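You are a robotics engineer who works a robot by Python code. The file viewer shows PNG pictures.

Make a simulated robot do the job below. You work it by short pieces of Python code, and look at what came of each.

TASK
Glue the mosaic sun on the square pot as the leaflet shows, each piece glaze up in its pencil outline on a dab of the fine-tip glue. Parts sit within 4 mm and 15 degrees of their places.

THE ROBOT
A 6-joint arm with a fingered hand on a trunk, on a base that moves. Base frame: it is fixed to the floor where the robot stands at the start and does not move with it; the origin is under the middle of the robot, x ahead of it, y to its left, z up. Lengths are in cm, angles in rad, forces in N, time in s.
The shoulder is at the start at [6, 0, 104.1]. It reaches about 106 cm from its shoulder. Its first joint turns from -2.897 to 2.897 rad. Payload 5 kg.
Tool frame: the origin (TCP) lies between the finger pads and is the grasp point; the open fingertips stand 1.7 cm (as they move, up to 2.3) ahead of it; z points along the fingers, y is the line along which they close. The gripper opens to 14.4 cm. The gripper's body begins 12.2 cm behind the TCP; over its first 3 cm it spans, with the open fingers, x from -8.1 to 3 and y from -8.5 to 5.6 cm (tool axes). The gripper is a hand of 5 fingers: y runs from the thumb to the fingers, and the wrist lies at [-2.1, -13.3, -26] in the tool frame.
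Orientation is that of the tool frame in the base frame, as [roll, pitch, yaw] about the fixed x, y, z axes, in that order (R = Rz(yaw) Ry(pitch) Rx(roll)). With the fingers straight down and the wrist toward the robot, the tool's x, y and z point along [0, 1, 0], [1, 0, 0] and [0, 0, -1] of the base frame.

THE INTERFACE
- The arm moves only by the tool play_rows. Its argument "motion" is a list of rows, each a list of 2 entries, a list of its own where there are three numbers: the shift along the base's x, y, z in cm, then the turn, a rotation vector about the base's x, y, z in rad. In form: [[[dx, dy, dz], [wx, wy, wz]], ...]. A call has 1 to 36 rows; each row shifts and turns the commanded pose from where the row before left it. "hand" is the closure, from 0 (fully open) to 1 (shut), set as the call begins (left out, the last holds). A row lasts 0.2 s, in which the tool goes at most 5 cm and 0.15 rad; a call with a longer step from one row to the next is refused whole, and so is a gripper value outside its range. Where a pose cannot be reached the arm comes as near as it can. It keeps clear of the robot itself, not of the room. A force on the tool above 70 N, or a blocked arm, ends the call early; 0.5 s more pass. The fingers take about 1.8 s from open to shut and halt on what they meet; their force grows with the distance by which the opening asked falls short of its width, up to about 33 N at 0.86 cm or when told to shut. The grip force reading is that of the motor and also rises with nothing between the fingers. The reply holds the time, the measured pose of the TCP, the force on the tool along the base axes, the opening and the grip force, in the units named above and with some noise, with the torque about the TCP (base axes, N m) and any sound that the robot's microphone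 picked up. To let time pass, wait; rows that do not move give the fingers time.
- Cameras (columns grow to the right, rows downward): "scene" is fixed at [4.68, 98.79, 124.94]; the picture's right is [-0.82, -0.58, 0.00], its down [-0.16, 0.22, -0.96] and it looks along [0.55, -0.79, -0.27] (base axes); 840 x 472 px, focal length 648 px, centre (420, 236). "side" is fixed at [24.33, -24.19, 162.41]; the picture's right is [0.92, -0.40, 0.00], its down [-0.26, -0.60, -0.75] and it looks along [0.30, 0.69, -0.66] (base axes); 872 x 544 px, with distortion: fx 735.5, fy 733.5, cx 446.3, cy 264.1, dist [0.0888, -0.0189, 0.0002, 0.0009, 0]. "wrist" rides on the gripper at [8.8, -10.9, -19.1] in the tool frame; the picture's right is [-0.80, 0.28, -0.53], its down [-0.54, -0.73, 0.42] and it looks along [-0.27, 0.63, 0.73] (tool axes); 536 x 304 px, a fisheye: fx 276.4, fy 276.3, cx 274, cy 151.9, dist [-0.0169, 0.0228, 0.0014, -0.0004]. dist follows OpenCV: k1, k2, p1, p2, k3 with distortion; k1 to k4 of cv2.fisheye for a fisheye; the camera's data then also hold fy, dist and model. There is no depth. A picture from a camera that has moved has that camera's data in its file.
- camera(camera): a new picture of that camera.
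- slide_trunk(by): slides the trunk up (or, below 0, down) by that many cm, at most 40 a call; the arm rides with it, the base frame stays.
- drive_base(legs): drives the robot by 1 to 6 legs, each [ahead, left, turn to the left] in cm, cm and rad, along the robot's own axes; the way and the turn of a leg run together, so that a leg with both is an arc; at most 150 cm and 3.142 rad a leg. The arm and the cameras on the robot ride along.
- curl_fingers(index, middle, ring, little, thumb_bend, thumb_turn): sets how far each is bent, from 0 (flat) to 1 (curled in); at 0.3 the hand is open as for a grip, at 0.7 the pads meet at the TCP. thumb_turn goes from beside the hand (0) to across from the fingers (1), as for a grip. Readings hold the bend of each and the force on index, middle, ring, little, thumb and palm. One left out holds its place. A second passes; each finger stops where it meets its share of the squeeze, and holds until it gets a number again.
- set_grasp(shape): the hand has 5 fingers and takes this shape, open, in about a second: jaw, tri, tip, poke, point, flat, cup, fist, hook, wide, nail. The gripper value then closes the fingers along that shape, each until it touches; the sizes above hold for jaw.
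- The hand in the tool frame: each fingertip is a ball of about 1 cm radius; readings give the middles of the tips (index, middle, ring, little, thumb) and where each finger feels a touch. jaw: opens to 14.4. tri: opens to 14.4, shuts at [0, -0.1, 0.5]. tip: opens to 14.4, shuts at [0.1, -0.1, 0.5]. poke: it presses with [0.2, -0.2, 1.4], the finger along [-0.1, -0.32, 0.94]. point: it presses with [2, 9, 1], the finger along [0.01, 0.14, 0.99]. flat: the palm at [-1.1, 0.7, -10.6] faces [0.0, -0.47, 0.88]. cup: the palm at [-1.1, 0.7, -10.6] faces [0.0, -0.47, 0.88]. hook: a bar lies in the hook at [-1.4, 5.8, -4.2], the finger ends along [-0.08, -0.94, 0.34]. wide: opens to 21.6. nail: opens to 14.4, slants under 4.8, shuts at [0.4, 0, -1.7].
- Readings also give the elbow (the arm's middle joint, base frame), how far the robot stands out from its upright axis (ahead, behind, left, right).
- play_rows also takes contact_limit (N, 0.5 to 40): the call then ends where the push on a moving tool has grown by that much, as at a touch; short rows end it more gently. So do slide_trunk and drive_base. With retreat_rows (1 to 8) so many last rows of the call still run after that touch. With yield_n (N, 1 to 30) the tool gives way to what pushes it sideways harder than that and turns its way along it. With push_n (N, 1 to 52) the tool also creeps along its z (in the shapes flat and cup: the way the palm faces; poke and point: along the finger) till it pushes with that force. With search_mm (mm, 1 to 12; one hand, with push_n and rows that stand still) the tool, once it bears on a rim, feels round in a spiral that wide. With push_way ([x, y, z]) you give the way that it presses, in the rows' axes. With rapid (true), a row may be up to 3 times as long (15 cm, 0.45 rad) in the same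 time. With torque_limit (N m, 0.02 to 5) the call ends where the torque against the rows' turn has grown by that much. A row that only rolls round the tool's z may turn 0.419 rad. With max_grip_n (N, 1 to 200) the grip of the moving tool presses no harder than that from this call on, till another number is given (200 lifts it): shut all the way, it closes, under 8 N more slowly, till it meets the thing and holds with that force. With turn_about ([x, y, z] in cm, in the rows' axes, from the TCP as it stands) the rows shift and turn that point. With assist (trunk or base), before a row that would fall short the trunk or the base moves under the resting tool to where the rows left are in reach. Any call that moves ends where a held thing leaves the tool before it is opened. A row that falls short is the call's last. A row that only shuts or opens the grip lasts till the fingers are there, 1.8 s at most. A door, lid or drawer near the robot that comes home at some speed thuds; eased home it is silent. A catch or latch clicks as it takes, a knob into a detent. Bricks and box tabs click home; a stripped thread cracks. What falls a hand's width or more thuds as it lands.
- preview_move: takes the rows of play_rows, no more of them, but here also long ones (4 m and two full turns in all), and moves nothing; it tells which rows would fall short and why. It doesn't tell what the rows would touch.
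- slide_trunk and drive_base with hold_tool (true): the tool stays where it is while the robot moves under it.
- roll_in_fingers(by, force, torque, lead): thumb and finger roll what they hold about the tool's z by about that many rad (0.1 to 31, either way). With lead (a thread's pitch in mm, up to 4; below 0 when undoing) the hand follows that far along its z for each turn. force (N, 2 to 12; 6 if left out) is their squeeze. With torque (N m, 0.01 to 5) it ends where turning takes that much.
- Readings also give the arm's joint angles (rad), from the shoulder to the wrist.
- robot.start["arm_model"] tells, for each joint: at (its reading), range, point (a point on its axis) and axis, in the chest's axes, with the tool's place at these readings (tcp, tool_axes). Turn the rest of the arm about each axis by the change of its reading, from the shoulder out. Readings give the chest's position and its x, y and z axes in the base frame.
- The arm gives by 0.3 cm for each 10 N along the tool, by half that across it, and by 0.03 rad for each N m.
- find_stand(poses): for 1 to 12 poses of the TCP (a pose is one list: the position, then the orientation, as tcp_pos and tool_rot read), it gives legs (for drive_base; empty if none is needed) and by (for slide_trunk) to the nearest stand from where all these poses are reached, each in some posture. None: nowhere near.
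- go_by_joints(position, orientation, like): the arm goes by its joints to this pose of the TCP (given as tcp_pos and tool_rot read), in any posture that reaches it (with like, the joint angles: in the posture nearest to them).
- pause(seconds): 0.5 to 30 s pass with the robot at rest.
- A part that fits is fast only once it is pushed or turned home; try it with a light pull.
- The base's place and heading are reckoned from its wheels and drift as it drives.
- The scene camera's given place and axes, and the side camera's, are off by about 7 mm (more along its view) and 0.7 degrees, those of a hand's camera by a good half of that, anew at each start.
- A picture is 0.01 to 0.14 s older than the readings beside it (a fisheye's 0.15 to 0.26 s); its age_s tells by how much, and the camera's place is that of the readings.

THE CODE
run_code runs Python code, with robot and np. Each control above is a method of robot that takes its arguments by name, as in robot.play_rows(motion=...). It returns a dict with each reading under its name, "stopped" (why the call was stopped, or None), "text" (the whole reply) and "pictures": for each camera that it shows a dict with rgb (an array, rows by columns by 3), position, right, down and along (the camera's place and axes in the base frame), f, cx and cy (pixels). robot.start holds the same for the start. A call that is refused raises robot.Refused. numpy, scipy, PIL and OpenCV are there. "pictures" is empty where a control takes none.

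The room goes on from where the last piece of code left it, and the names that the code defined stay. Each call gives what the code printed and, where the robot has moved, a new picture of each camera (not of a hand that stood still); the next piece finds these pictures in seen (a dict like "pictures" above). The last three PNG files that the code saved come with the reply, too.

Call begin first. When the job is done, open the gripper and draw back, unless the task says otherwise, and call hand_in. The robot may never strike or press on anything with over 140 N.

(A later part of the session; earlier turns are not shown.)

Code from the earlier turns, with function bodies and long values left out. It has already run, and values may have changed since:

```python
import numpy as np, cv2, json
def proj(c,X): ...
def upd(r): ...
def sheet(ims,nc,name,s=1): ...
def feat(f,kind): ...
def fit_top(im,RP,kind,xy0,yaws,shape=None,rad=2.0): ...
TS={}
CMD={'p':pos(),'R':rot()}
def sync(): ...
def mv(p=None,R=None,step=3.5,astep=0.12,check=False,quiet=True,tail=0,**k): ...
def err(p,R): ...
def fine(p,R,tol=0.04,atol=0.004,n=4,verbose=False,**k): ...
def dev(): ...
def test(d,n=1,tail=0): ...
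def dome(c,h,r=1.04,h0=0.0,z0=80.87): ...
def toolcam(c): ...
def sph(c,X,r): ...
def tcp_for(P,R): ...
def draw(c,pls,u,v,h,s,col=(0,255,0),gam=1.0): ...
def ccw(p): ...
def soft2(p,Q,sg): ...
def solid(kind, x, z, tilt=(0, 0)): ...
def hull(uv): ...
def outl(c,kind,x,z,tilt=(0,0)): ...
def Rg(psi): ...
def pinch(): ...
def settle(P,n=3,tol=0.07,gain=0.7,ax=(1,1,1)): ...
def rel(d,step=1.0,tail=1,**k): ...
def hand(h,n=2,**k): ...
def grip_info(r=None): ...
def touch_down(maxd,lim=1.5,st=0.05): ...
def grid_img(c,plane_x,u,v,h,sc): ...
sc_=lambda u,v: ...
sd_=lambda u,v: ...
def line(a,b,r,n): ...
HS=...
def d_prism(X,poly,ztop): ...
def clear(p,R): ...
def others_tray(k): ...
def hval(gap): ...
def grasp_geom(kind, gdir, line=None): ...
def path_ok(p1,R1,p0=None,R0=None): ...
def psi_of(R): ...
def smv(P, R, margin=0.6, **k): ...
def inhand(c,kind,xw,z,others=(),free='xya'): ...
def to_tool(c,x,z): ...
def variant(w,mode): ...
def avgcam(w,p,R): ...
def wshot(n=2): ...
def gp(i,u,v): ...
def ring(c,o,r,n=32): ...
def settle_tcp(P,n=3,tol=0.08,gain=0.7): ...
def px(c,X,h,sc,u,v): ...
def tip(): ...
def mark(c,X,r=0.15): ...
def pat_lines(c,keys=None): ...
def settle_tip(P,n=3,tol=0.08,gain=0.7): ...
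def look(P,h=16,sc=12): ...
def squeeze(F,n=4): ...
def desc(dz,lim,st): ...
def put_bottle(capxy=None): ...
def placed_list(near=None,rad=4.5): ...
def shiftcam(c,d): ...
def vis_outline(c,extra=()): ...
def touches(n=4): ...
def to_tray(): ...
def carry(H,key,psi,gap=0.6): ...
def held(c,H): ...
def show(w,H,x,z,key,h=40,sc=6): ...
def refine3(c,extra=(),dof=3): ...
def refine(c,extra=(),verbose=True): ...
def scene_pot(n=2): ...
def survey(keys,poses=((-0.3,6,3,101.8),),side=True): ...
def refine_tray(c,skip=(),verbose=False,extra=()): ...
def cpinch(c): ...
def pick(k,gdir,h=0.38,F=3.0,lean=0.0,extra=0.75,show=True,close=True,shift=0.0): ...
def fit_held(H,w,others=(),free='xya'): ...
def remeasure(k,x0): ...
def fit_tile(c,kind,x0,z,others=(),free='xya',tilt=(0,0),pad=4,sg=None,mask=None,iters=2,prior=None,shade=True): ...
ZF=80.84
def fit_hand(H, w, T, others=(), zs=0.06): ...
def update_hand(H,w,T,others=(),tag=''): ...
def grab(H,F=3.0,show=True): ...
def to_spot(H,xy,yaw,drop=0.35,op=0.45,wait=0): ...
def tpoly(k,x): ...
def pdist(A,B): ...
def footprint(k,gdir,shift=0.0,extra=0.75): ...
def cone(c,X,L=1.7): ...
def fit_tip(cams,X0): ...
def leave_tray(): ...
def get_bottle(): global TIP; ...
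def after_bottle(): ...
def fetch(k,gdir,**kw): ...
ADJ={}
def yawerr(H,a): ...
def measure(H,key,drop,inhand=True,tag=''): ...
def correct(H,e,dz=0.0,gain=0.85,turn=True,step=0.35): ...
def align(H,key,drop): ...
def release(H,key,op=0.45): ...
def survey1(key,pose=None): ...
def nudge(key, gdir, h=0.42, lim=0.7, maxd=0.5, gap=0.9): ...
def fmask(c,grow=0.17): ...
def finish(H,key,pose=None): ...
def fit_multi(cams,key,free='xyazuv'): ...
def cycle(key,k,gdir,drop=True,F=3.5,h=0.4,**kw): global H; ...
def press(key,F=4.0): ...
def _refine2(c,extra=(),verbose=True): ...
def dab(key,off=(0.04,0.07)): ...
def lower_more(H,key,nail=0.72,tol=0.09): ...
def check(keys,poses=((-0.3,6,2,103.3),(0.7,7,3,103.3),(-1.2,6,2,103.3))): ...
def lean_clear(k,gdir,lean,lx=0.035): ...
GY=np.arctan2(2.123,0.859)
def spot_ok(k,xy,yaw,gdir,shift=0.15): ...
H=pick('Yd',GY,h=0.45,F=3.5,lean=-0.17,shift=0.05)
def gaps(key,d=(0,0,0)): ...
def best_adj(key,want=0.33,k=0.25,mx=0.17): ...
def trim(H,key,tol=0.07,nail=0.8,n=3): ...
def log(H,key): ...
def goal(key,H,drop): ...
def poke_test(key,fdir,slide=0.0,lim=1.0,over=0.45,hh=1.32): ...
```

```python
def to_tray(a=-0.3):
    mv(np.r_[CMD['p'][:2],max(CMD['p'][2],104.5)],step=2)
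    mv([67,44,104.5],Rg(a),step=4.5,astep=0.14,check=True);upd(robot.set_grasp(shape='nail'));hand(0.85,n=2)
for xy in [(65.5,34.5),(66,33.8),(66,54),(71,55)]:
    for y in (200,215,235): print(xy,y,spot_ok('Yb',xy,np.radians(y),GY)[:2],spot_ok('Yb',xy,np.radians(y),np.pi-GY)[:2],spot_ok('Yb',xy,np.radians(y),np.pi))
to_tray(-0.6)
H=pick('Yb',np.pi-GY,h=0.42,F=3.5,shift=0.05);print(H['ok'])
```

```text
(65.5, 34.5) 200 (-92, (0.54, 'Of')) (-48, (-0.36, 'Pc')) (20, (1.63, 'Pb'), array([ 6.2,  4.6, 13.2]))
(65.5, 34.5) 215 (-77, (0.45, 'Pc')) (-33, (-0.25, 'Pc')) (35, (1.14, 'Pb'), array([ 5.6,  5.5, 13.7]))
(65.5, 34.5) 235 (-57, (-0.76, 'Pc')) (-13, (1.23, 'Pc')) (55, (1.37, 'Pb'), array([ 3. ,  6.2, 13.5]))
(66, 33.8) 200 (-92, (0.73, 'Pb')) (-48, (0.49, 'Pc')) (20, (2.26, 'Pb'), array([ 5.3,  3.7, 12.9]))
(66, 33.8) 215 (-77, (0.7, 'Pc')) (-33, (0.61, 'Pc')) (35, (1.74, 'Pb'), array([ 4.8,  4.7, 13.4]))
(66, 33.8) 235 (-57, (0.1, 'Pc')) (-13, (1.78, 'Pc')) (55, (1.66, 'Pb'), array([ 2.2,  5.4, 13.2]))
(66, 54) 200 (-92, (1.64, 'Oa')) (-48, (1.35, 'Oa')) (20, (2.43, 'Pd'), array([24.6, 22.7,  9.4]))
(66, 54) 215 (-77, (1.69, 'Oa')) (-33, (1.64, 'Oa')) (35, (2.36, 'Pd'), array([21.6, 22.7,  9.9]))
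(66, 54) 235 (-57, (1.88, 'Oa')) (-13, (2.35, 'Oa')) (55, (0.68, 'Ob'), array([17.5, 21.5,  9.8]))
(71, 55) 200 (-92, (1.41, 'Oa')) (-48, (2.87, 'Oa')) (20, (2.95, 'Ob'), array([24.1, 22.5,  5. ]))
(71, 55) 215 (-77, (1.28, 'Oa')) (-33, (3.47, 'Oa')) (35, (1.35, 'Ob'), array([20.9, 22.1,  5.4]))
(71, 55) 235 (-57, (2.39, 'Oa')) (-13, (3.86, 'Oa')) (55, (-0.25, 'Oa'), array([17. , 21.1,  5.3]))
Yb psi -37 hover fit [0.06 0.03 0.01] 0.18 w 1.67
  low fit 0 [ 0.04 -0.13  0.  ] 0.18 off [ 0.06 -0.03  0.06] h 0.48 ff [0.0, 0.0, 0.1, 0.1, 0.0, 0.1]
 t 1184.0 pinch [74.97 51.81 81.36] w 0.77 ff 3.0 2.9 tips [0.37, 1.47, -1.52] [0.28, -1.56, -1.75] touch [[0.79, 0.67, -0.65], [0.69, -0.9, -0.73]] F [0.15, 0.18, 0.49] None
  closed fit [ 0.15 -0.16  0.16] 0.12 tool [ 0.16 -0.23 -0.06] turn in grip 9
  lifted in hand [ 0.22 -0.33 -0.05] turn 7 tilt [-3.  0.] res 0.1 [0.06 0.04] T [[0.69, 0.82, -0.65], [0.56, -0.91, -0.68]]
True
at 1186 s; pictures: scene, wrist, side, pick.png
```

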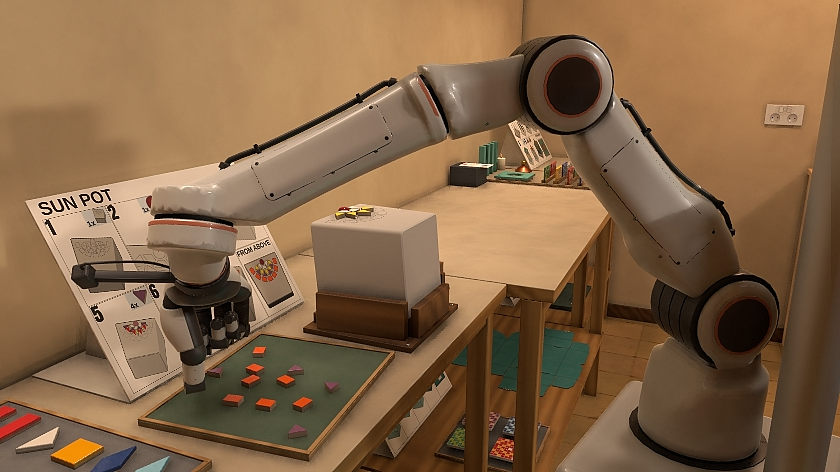

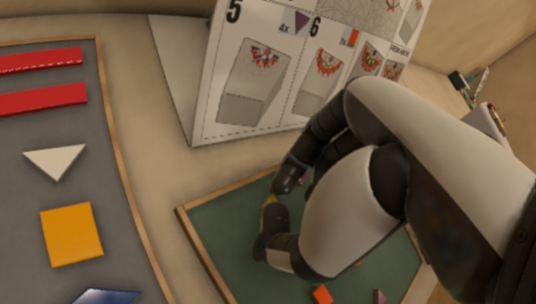

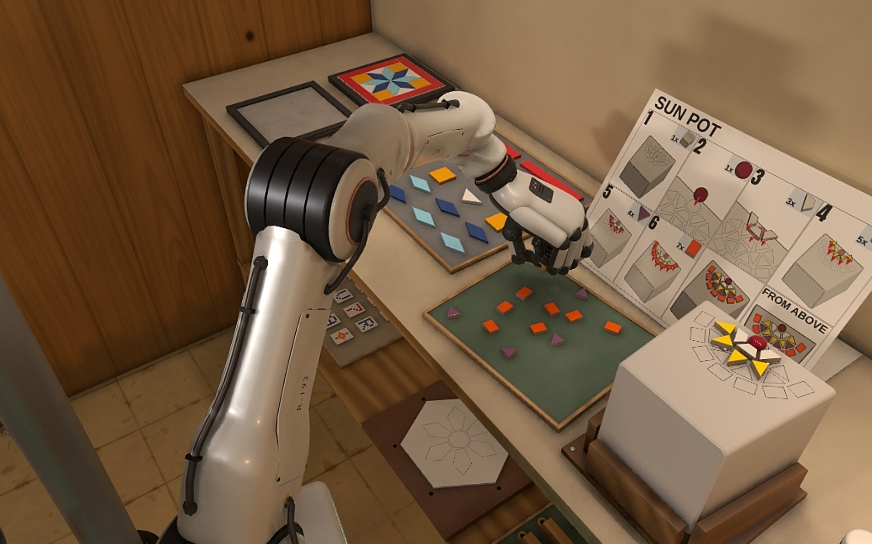

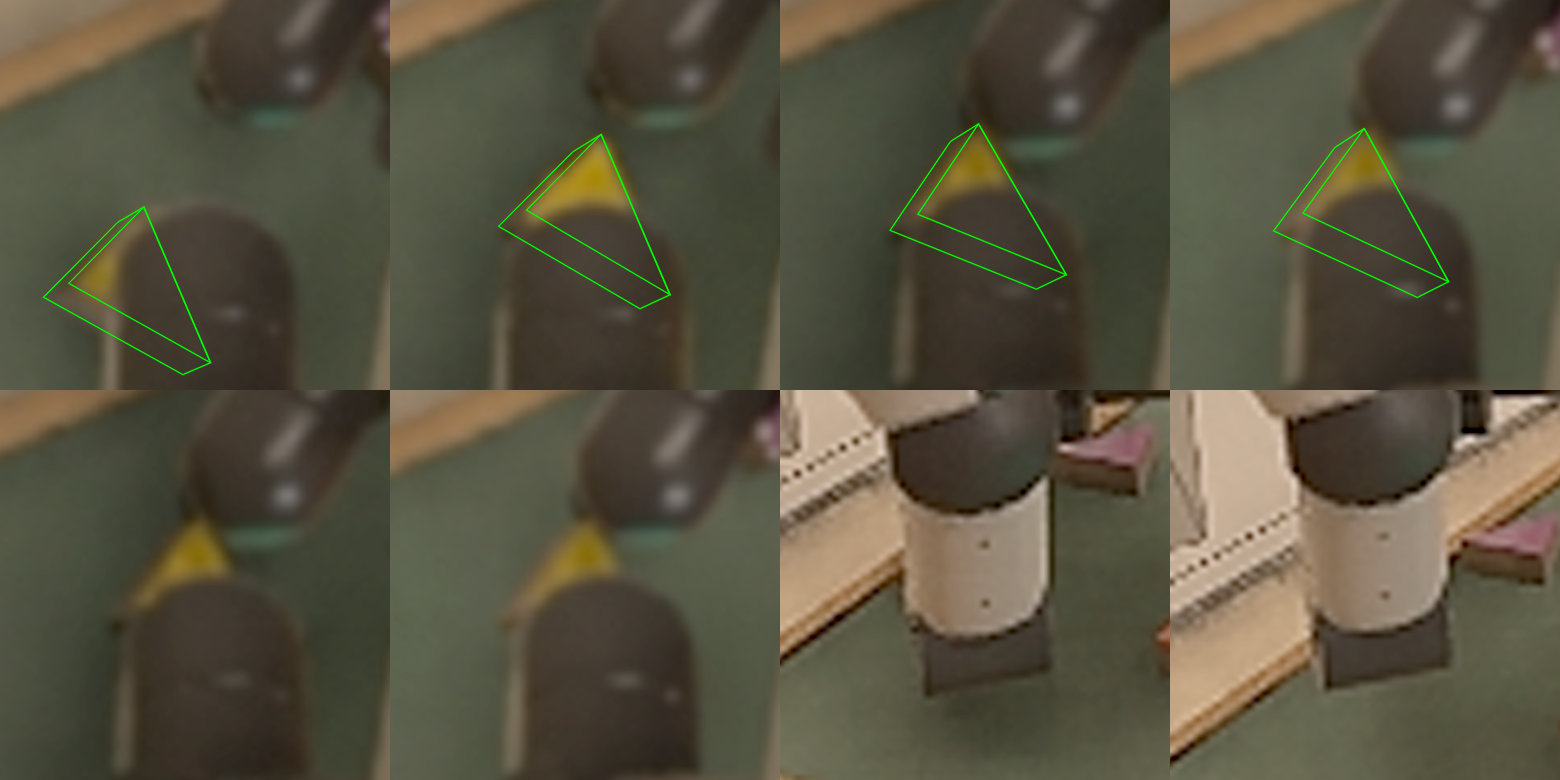

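```python
to_spot(H,(66,34.2),np.radians(230),drop=0.25)
print(footprint('Yb',np.pi,0.2), gaps('Y4'), best_adj('Y4'))
```

```text
before release in hand [ 0.23 -0.29 -0.05] turn 7 tilt [-1.  1.] res 0.12 [0.05 0.05] T [[0.69, 0.81, -0.61], [0.6, -0.9, -0.72]]
   gap 0.18
  LANDED [66.59 33.77 -2.24] shift in tool axes [ 0.03 -0.04] turn 1.1 0.18
(52, (1.32, 'Pb'), array([ 2.4,  5.1, 12.8])) {'W2': 0.54, 'Y3': 0.19, 'P3?': 0.3, 'O6?': 0.55} [ 0.06 -0.1   0.  ]
at 1194 s; pictures: scene, wrist, side, put.png
```

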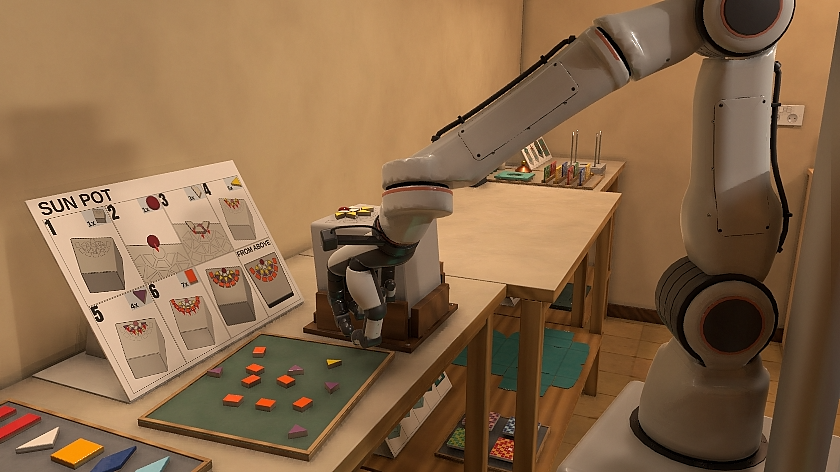

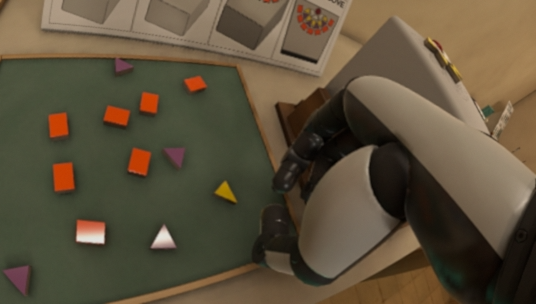

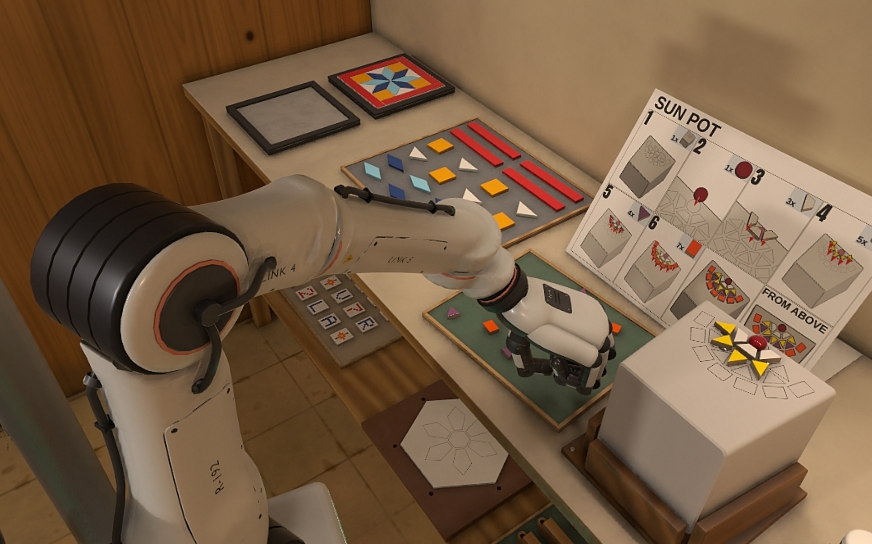

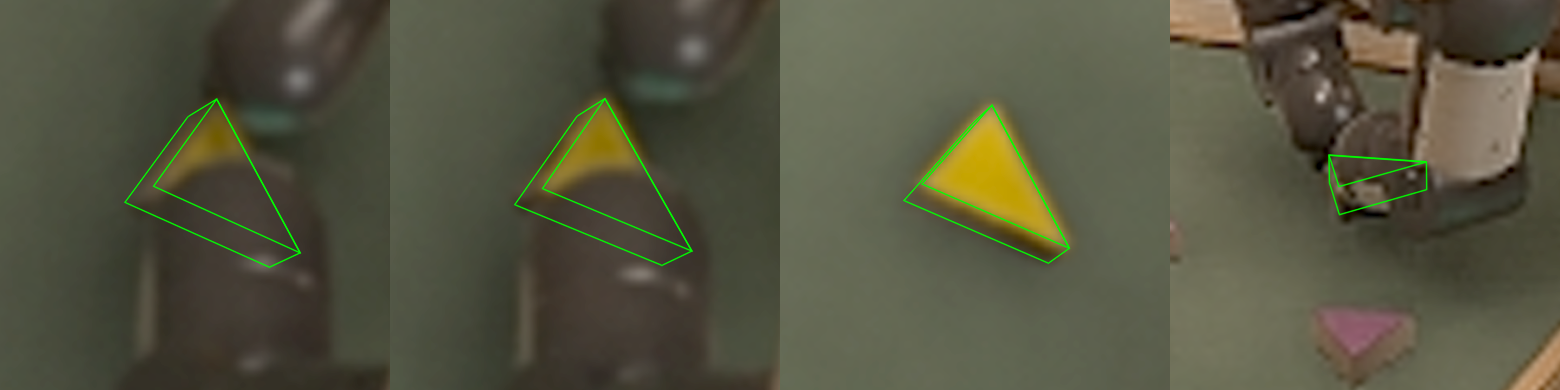

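```python
ADJ['Y4']=np.array([0.07,-0.04,0])
cycle('Y4','Yb',np.pi,True,F=3.5,h=0.46,shift=0.2)
```

```text
footprint (52, (1.32, 'Pb'), array([ 2.4,  5.1, 12.8]))
tip [-0.12 -0.03  8.62] [4.1, 2.2, 0.1, 0.1, 5.9, 0.1] 2.71 t 1210.5
dab Y4 tip at [ 0.02 -0.08 -0.12] [0.1, 0.1, -0.06] t 1219.5
cap err [-0.047  0.004]
  in to 90.11 [0.6, -0.1, 1.0] [-0.03, -0.02, -0.04] True
  open 5.39 [0.0, 0.1, 0.0, 0.0, 0.1, 0.0]
Yb psi 52 hover fit [ 0.01 -0.03 -0.01] 0.16 w 2.15
  low fit 1 [ 0.04 -0.02  0.  ] 0.17 off [-0.02 -0.    0.04] h 0.5 ff [0.0, 0.1, 0.0, 0.1, 0.1, 0.0]
 t 1244.5 pinch [66.19 33.54 81.37] w 1.1 ff 4.5 4.5 tips [0.44, 1.59, -1.45] [0.27, -1.92, -1.67] touch [[0.62, 1.06, -0.55], [0.52, -1.22, -0.76]] F [0.12, -0.14, 0.43] None
  closed fit [-0.16 -0.01 -0.13] 0.13 tool [ 0.3   0.16 -0.03] turn in grip -7
  lifted in hand [ 0.28  0.14 -0.01] turn -8 tilt [-2.  0.] res 0.14 [0.07 0.02] T [[0.67, 0.99, -0.49], [0.48, -1.21, -0.71]]
place psi 92
  high in hand [0.29 0.14 0.01] turn -7 tilt [-3. -1.] res 0.16 [0.06 0.01] T [[0.7, 0.99, -0.48], [0.48, -1.18, -0.69]]
  high err [-0.33  0.35] -0.4 gap 1.7 nail 2.24 ref [ 0.01 -0.09  0.05] F 0.04 3.7 3.7 t 1252.4
  mid in hand [0.26 0.13 0.03] turn -7 tilt [ 0. -3.] res 0.2 [0.07 0.03] T [[0.72, 1.0, -0.5], [0.48, -1.19, -0.72]]
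  mid err [-0.13  0.06] -0.7 gap 0.97 nail 1.52 ref [-0.04 -0.04  0.1 ] F 0.06 3.8 3.7 t 1254.1
  mid2 err [-0.02  0.08] -0.6 gap 0.95 nail 1.51 ref [-0.01 -0.06  0.02] F -0.1 3.7 3.8 t 1254.6
  low in hand [0.24 0.13 0.03] turn -8 tilt [ 1. -1.] res 0.14 [0.08 0.06] T [[0.73, 1.02, -0.5], [0.51, -1.2, -0.7]]
  low err [0.01 0.05] 0.2 gap 0.33 nail 0.89 ref [-0.1  -0.09 -0.05] F -0.07 3.7 3.7 t 1256.3
  low err [0.01 0.06] 0.2 gap 0.34 nail 0.9 ref [-0.1  -0.1  -0.04] F -0.9 3.7 3.6 t 1256.8
  low err [-0.06 -0.05] 0.1 gap 0.24 nail 0.81 ref [0.02 0.03 0.11] F 0.9 5.6 4.1 t 1257.4
at 1257 s; pictures: scene, wrist, side, pick.png, align.png
```

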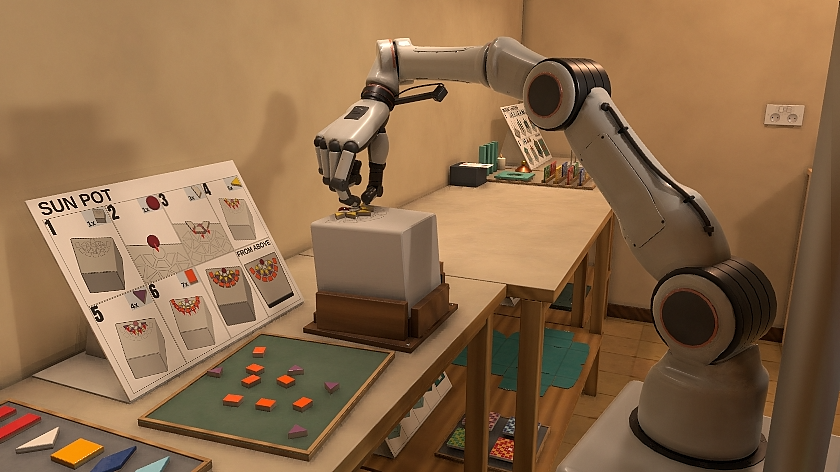

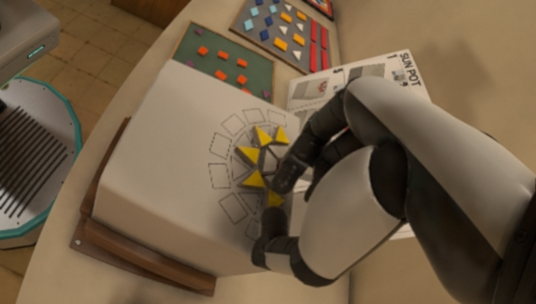

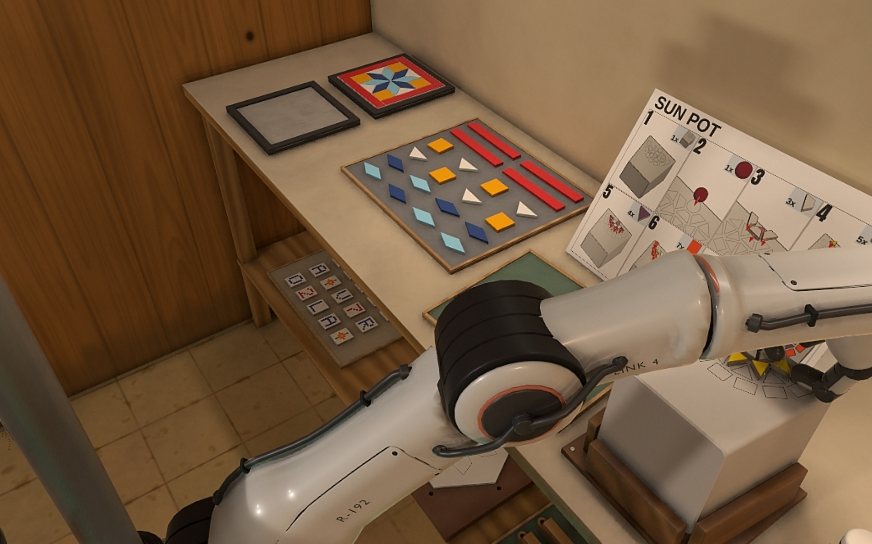

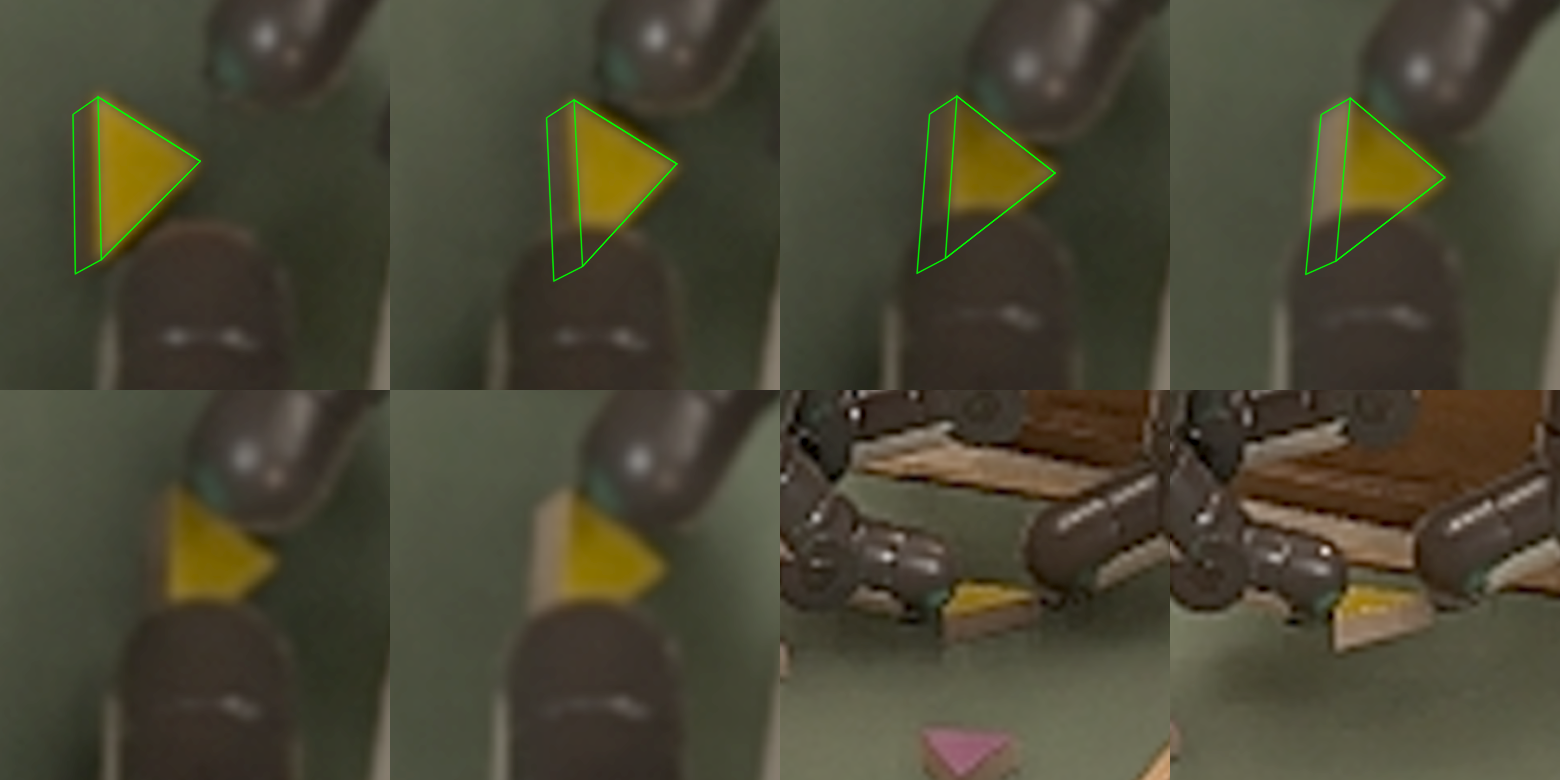

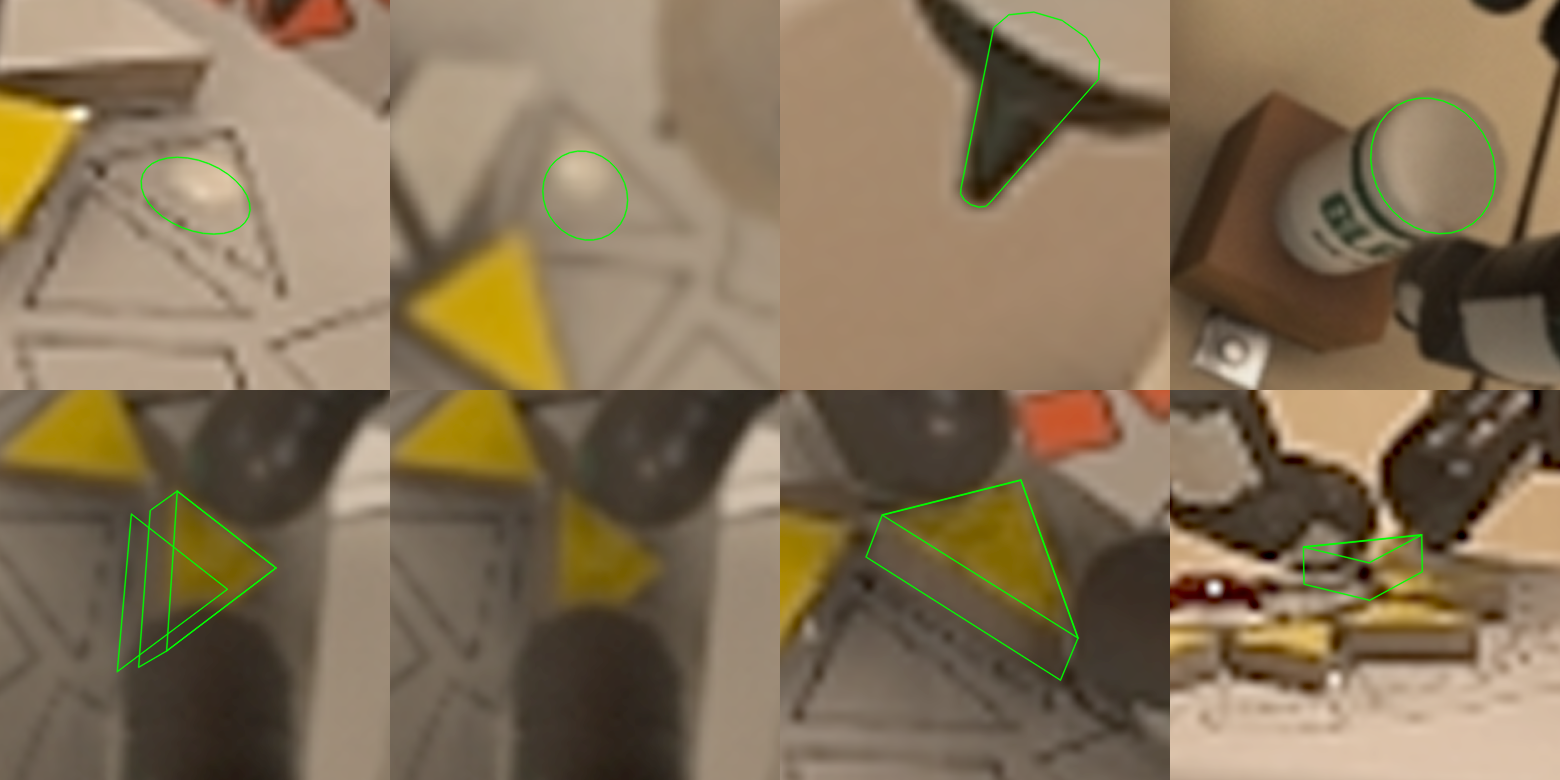

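```python
trim(H,'Y4',nail=0.82,n=1);finish(H,'Y4');log(H,'Y4')
```

```text
pred [0.14 0.07]
released Y4 t 1258.6 dab age 39 ff 1.7 0.0
SET Y4 off [ 0.11 -0.  ] |0.11| turn 2.0 tilt [-0. -5.] res 0.22
  pressed [2.1, 0.0, 0.0, 0.0, 0.1, 0.1] Fz 2.1 at [-0.13  0.32  0.75] t 1269.7
SET Y4 off [ 0.16 -0.01] |0.16| turn 2.1 tilt [-4.  2.] res 0.22
  release shift in tool axes ('Y4', [0.24, 0.13, 0.02], [0.01, -0.08])
at 1272 s; pictures: scene, wrist, side, set.png
```

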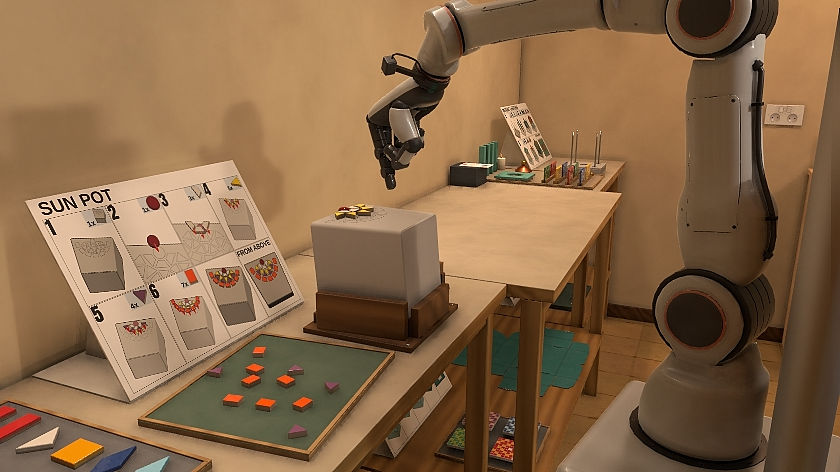

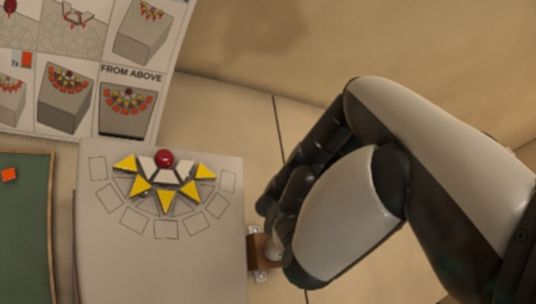

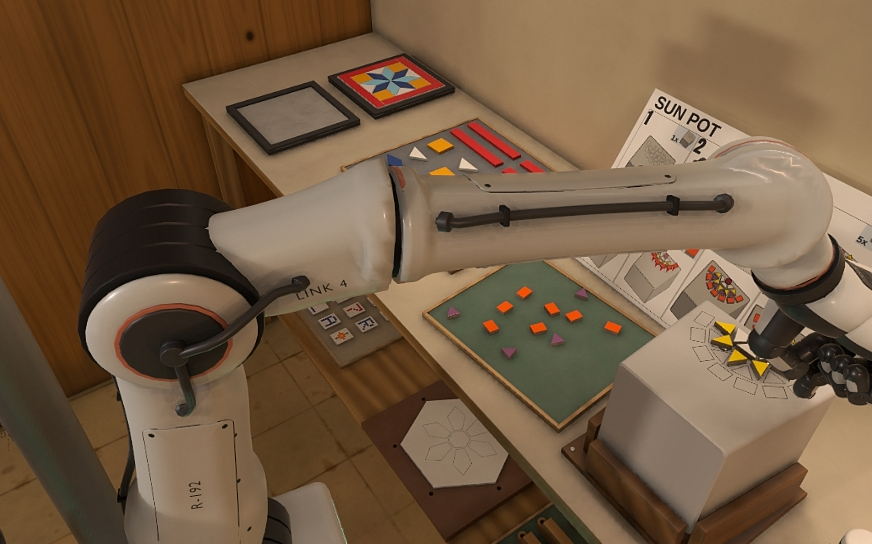

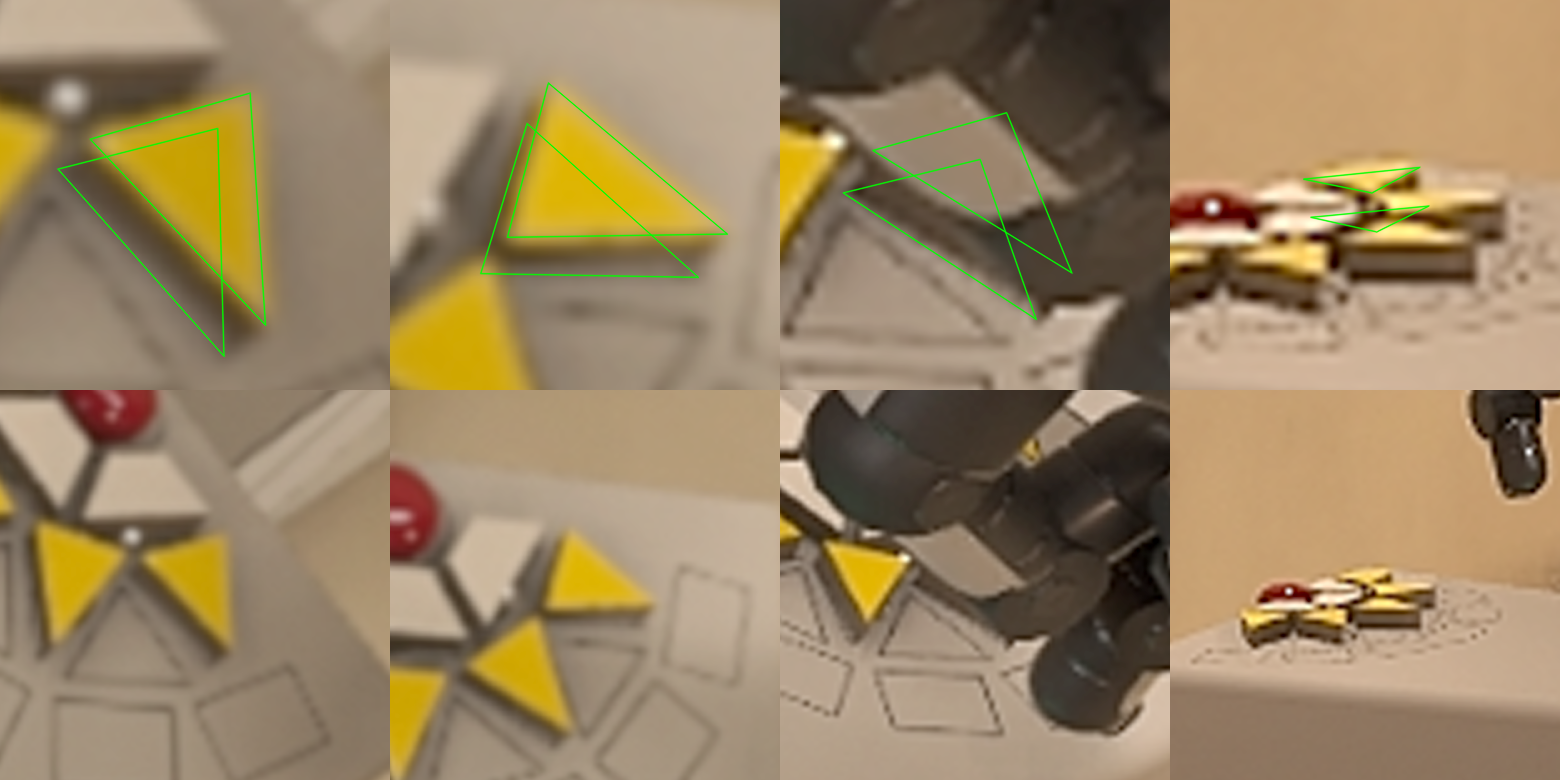

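```python
out,cams,s,c=check(['Y0','Y1','Y2','Y3','Y4'])
to_tray(-0.3)
PV={k:[] for k in ('Pa','Pb','Pc','Pd')}
for k in PV:
    for a,off in ((-0.3,(4.5,1.0)),(-1.0,(4.5,2.0))):
        R=Rg(a);P=np.r_[TS[k][:2],ZF+3.0]-R.apply([off[0],off[1],0]);P[2]=ZF+3.0
        try: smv(P,R,tail=1,step=4,astep=0.14)
        except RuntimeError as e: print(k,a,e);continue
        w=refine_tray(wshot(4),[k]);res=[]
        for d in (0,123,-123):
            x0=TS[k].copy();x0[2]+=np.radians(d);f,e=fit_tile(w,'P',x0,ZF,others_tray(k));res.append((round(e,3),f[:3].round(2).tolist()))
        print(k,a,res);PV[k].append((w,res))
sheet([draw(w,outl(w,'P',np.array(res[0][1]),ZF),*proj(w,np.r_[TS[k][:2],ZF+.5])[0],24,8,gam=0.7) for k in PV for w,res in PV[k]],4,'b.png')
```

```text
Y0 off [0.15 0.07] turn -1.9 z -0.02 tilt [ 0.7 -0.9]
Y1 off [0.09 0.26] turn -2.1 z 0.04 tilt [-0.8 -0.4]
Y2 off [-0.06  0.07] turn -2.2 z 0.01 tilt [ 2.9 -0.5]
Y3 off [ 0.08 -0.  ] turn 2.3 z 0.02 tilt [-1.2  0.2]
Y4 off [ 0.12 -0.  ] turn 1.8 z 0.02 tilt [ 1.  -0.8]
Pa -0.3 [(np.float64(0.26), [78.13, 45.7, -0.31]), (np.float64(0.3), [78.08, 45.76, 1.8]), (np.float64(0.262), [78.07, 45.68, -2.41])]
Pa -1.0 [(np.float64(0.288), [78.09, 45.65, -0.29]), (np.float64(0.323), [78.05, 45.7, 1.82]), (np.float64(0.309), [78.04, 45.64, -2.41])]
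Pb -0.3 [(np.float64(0.143), [69.34, 38.57, 2.42]), (np.float64(0.235), [69.35, 38.52, 4.52]), (np.float64(0.231), [69.4, 38.56, 0.31])]
Pb -1.0 [(np.float64(0.158), [69.39, 38.6, 2.43]), (np.float64(0.23), [69.41, 38.54, 4.53]), (np.float64(0.225), [69.45, 38.59, 0.31])]
Pc -0.3 [(np.float64(0.135), [61.75, 39.19, 1.11]), (np.float64(0.222), [61.69, 39.16, 3.23]), (np.float64(0.219), [61.76, 39.13, -1.0])]
Pc -1.0 [(np.float64(0.153), [61.76, 39.18, 1.11]), (np.float64(0.227), [61.71, 39.15, 3.22]), (np.float64(0.209), [61.77, 39.12, -0.99])]
Pd -0.3 [(np.float64(0.198), [57.4, 49.95, 2.51]), (np.float64(0.273), [57.42, 49.89, 4.61]), (np.float64(0.261), [57.46, 49.95, 0.41])]
Pd -1.0 [(np.float64(0.141), [57.4, 49.91, 2.51]), (np.float64(0.222), [57.43, 49.85, 4.62]), (np.float64(0.212), [57.46, 49.91, 0.4])]
at 1299 s; pictures: scene, wrist, side, a.png, b.png
```

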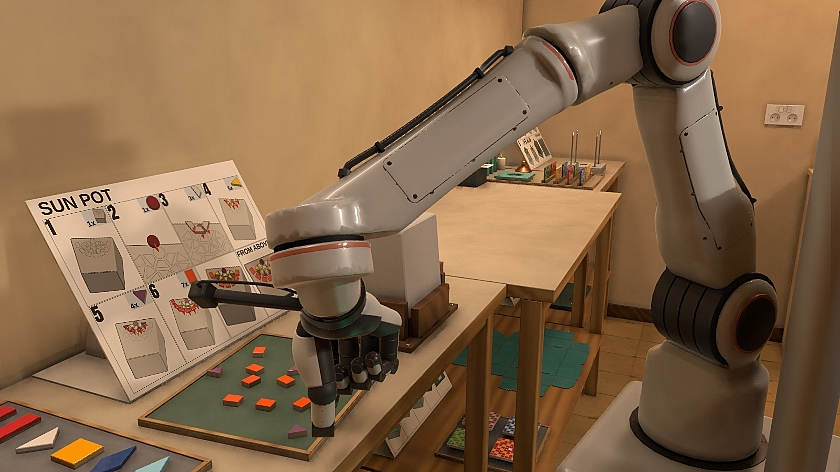

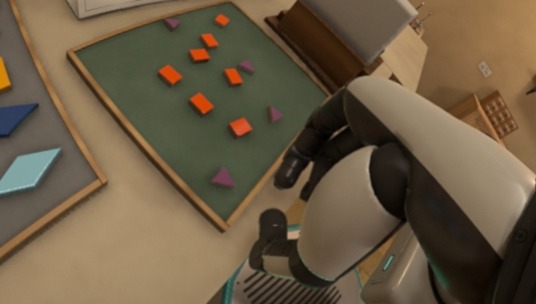

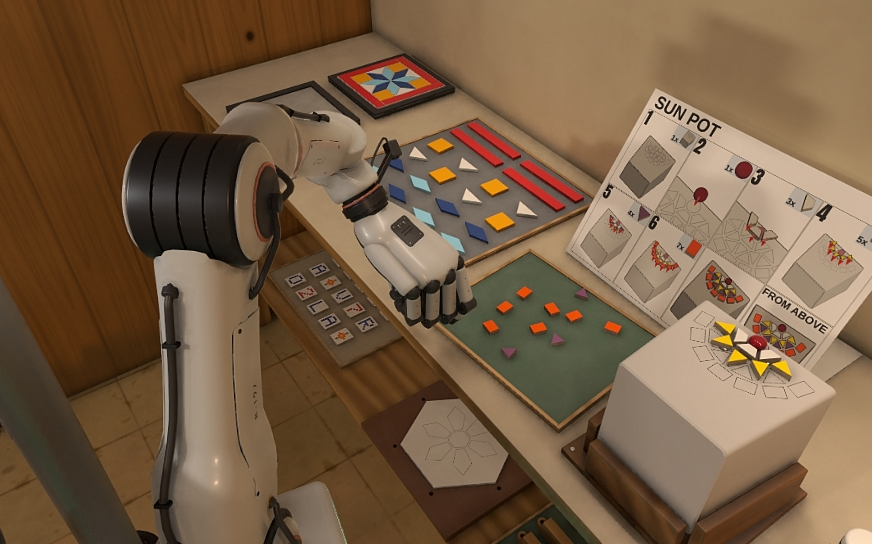

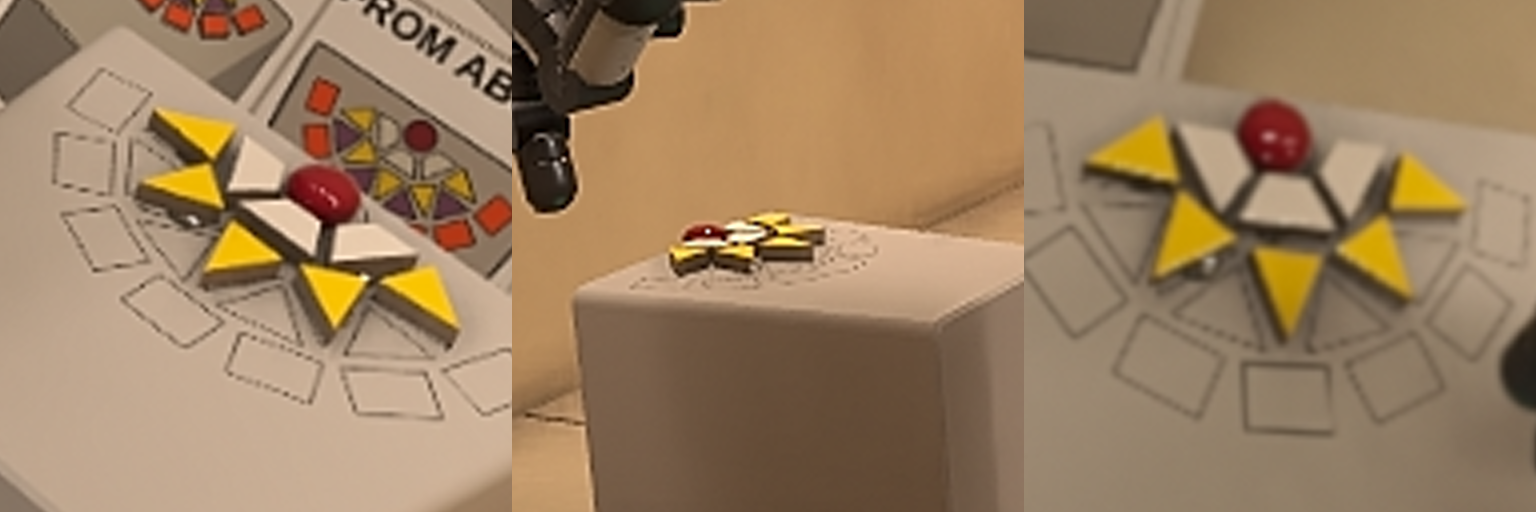

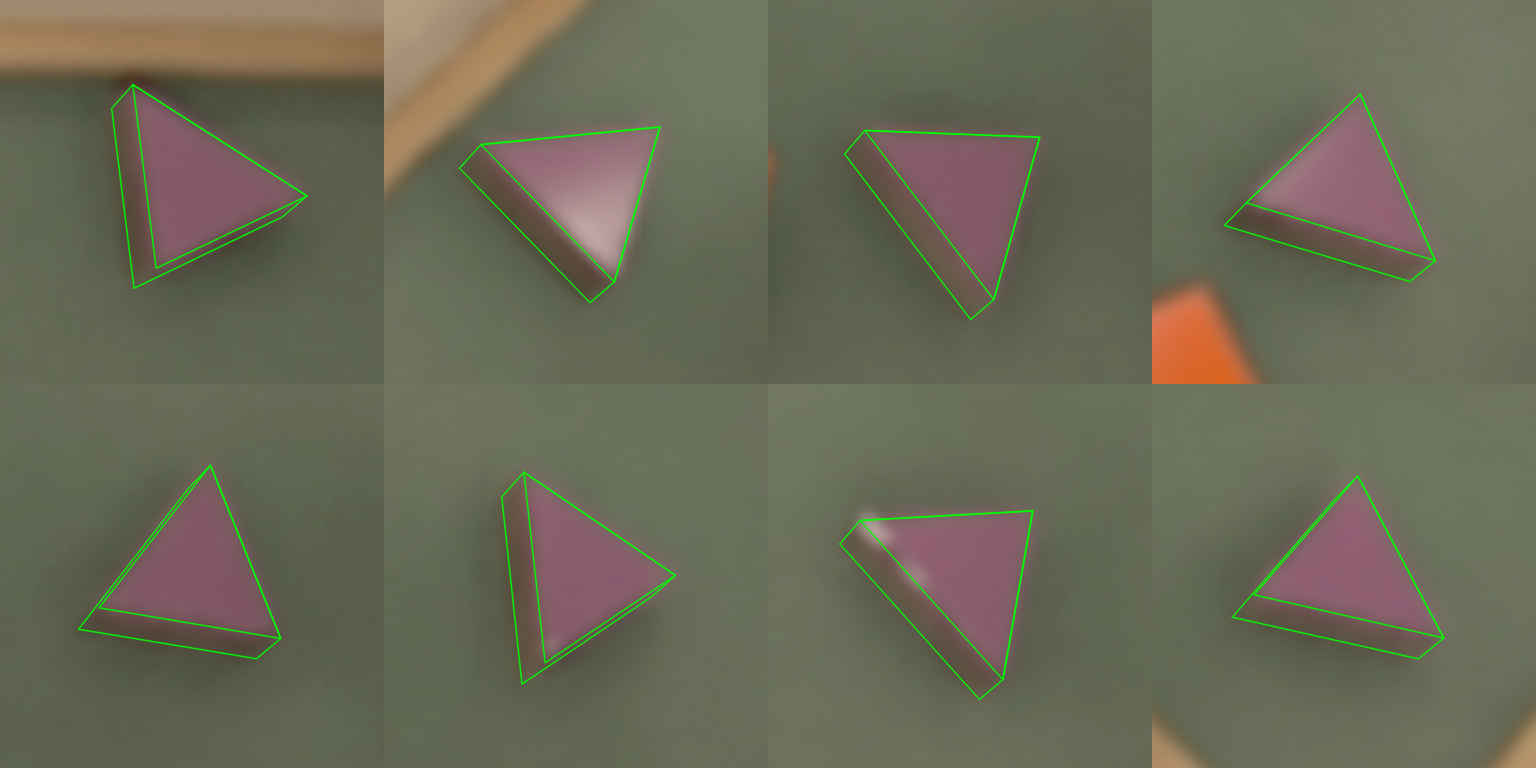

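```python
for k in PV: TS[k]=np.mean([r[0][1] for w,r in PV[k]],0)
GP=np.radians(57)
for k in ('Pa','Pb','Pc','Pd'):
    for g in (180,-57,57,0,123,-123):
        fp=footprint(k,np.radians(g),0.1)
        if -105<fp[0]<125: print(k,g,fp)
print()
for xy in [(65.5,34.5),(66,54),(71,55),(74,52),(73,35.5),(61.5,34)]:
    for y in (135,155,175): print(xy,y,'put -57',spot_ok('Pa',xy,np.radians(y),-GP),'put -123',spot_ok('Pa',xy,np.radians(y),GP-np.pi)[:2],'pick',spot_ok('Pa',xy,np.radians(y),np.pi))
```

```text
Pa -57 (-74, (2.81, 'Oe'), array([13.4, 12.1,  4.5]))
Pa 57 (40, (-1.55, 'Oe'), array([ 9.8, 13.3,  0.5]))
Pa 0 (-17, (0.5, 'Od'), array([12.8, 11.6,  0.9]))
Pa 123 (106, (0.65, 'Og'), array([ 5.9, 11.9,  1.6]))
Pb 180 (-41, (-0.81, 'Of'), array([ 9.1,  6.7, 10.7]))
Pb -57 (82, (-0.22, 'Of'), array([2.4, 8.2, 9.1]))
Pb 123 (-98, (-0.17, 'Od'), array([10. ,  7.6, 10.1]))
Pb -123 (16, (1.09, 'Pc'), array([8.9, 6.9, 9.1]))
Pc -57 (7, (1.61, 'Of'), array([11.3,  9.3, 14.9]))
Pc 57 (121, (1.02, 'Oc'), array([ 4.4, 10.5, 17.2]))
Pc 0 (64, (1.62, 'Oc'), array([ 6.2, 11.1, 15.7]))
Pc -123 (-59, (0.53, 'Oc'), array([12.6, 10.2, 18.8]))
Pd 180 (-36, (1.47, 'Oc'), array([23.3, 21. , 18.6]))
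Pd -57 (87, (2.48, 'Oc'), array([13.4, 18.6, 17.5]))
Pd 123 (-93, (2.61, 'Oc'), array([24.3, 21.9, 19. ]))
Pd -123 (21, (3.3, 'Ob'), array([23.3, 21.6, 17.4]))

(65.5, 34.5) 135 put -57 (78, (1.19, 'Pb'), array([ 1.4,  5.8, 13.1])) put -123 (12, (2.0, 'Pb')) pick (-45, (-0.4, 'Pc'), array([ 6.6,  4.3, 15. ]))
(65.5, 34.5) 155 put -57 (98, (1.53, 'Pc'), array([ 1.1,  5. , 13.9])) put -123 (32, (1.26, 'Pb')) pick (-25, (0.33, 'Pc'), array([ 5.7,  3.5, 13.5]))
(65.5, 34.5) 175 put -57 (118, (1.57, 'Pc'), array([-0.5,  4.8, 14.7])) put -123 (52, (1.44, 'Pb')) pick (-5, (2.12, 'Pc'), array([ 5.5,  3.4, 12.7]))
(66, 54) 135 put -57 (78, (-0.53, 'Ob'), array([15.1, 19.7,  9.3])) put -123 (12, (2.45, 'Pd')) pick (-45, (1.2, 'Oa'), array([25.1, 22.7, 11.2]))
(66, 54) 155 put -57 (98, (-0.54, 'Ob'), array([14.4, 19.1, 10.1])) put -123 (32, (2.45, 'Pd')) pick (-25, (1.66, 'Oa'), array([24.1, 21.8,  9.8]))
(66, 54) 175 put -57 (118, (-0.84, 'Oa'), array([15.2, 19. , 10.9])) put -123 (52, (0.98, 'Ob')) pick (-5, (2.5, 'Oa'), array([24. , 21.7,  8.9]))
(71, 55) 135 put -57 (78, (-1.3, 'Oa'), array([14.6, 19.3,  4.8])) put -123 (12, (3.39, 'Oa')) pick (-45, (2.82, 'Oa'), array([24.6, 22.1,  6.8]))
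(71, 55) 155 put -57 (98, (-0.32, 'Oa'), array([13.9, 18.8,  5.6])) put -123 (32, (1.68, 'Ob')) pick (-25, (3.51, 'Oa'), array([23.6, 21.2,  5.3]))
(71, 55) 175 put -57 (118, (1.5, 'Oa'), array([15. , 18.5,  6.5])) put -123 (52, (0.04, 'Oa')) pick (-5, (3.68, 'Oa'), array([23.4, 21.4,  4.5]))
(74, 52) 135 put -57 (78, (0.83, 'Od'), array([11.2, 17. ,  2.8])) put -123 (12, (-0.38, 'Oa')) pick (-45, (2.7, 'Oa'), array([20.8, 18.3,  4.8]))
(74, 52) 155 put -57 (98, (0.96, 'Od'), array([10.5, 16.9,  3.6])) put -123 (32, (-1.81, 'Oa')) pick (-25, (1.83, 'Oa'), array([19.8, 17.7,  3.3]))
(74, 52) 175 put -57 (118, (2.85, 'Oa'), array([12.2, 15.6,  4.5])) put -123 (52, (-0.39, 'Oa')) pick (-5, (0.66, 'Oa'), array([19.7, 18.1,  2.4]))
(73, 35.5) 135 put -57 (78, (1.79, 'Oe'), array([0.3, 4.3, 6.5])) put -123 (12, (1.53, 'Og')) pick (-45, (-1.72, 'Pb'), array([5.4, 2.9, 8.5]))
(73, 35.5) 155 put -57 (98, (1.44, 'Pb'), array([-0. ,  3.5,  7.3])) put -123 (32, (1.69, 'Og')) pick (-25, (-0.83, 'Pb'), array([4.4, 2. , 7. ]))
(73, 35.5) 175 put -57 (118, (0.3, 'Pb'), array([-1.1,  3.4,  8.2])) put -123 (52, (1.58, 'Og')) pick (-5, (1.01, 'Pb'), array([4.2, 2. , 6.1]))
(61.5, 34) 135 put -57 (78, (0.33, 'Pc'), array([ 2.2,  6.6, 16.6])) put -123 (12, (3.13, 'Pc')) pick (-45, (1.66, 'Pc'), array([ 7.4,  5.1, 18.5]))
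(61.5, 34) 155 put -57 (98, (0.43, 'Pc'), array([ 1.6,  5.7, 17.4])) put -123 (32, (2.66, 'Pc')) pick (-25, (2.6, 'Pc'), array([ 6.4,  4.3, 17. ]))
(61.5, 34) 175 put -57 (118, (1.04, 'Pc'), array([ 1.8,  5.6, 18.2])) put -123 (52, (1.69, 'Pc')) pick (-5, (3.12, 'Pc'), array([ 6.2,  4.2, 16.2]))
at 1299 s; pictures: none, as the robot has not moved
```

```python
smv([62,44,ZF+4.5],Rg(-0.2),step=4,astep=0.14)
H=pick('Pb',GP-np.pi,h=0.44,F=3.5,shift=0.05);print(H['ok'])
if H['ok']: to_spot(H,(66,54),np.radians(158),drop=0.33,wait=5)
```

```text
Pb psi 16 hover fit [ 0.   -0.    0.01] 0.14 w 1.93
  low fit 1 [ 0.02 -0.01  0.02] 0.16 off [-0.03 -0.02  0.02] h 0.47 ff [0.0, 0.0, 0.2, 0.0, 0.1, 0.0]
 t 1306.8 pinch [69.14 38.64 81.2 ] w 1.16 ff 3.3 3.2 tips [0.35, 1.52, -1.57] [0.27, -1.91, -1.75] touch [[-0.04, 0.91, -0.69], [0.09, -1.07, -0.79]] F [-0.11, 0.04, 0.29] None
  closed fit [ 0.03  0.01 -0.  ] 0.12 tool [ 0.24  0.15 -0.15] turn in grip 0
  lifted in hand [ 0.48  0.15 -0.07] turn -5 tilt [-2. -4.] res 0.13 [0.15 0.02] T [[0.82, 1.01, -0.48], [0.49, -1.09, -0.7]]
True
  before release in hand [ 0.47  0.17 -0.06] turn -6 tilt [-0. -4.] res 0.13 [0.11 0.02] T [[0.83, 0.99, -0.49], [0.48, -1.1, -0.7]]
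   gap 0.35
  LANDED [66.73 53.67  2.77] shift in tool axes [-0.07  0.02] turn 1.3 0.17
at 1321 s; pictures: scene, wrist, side, pick.png, put.png
```

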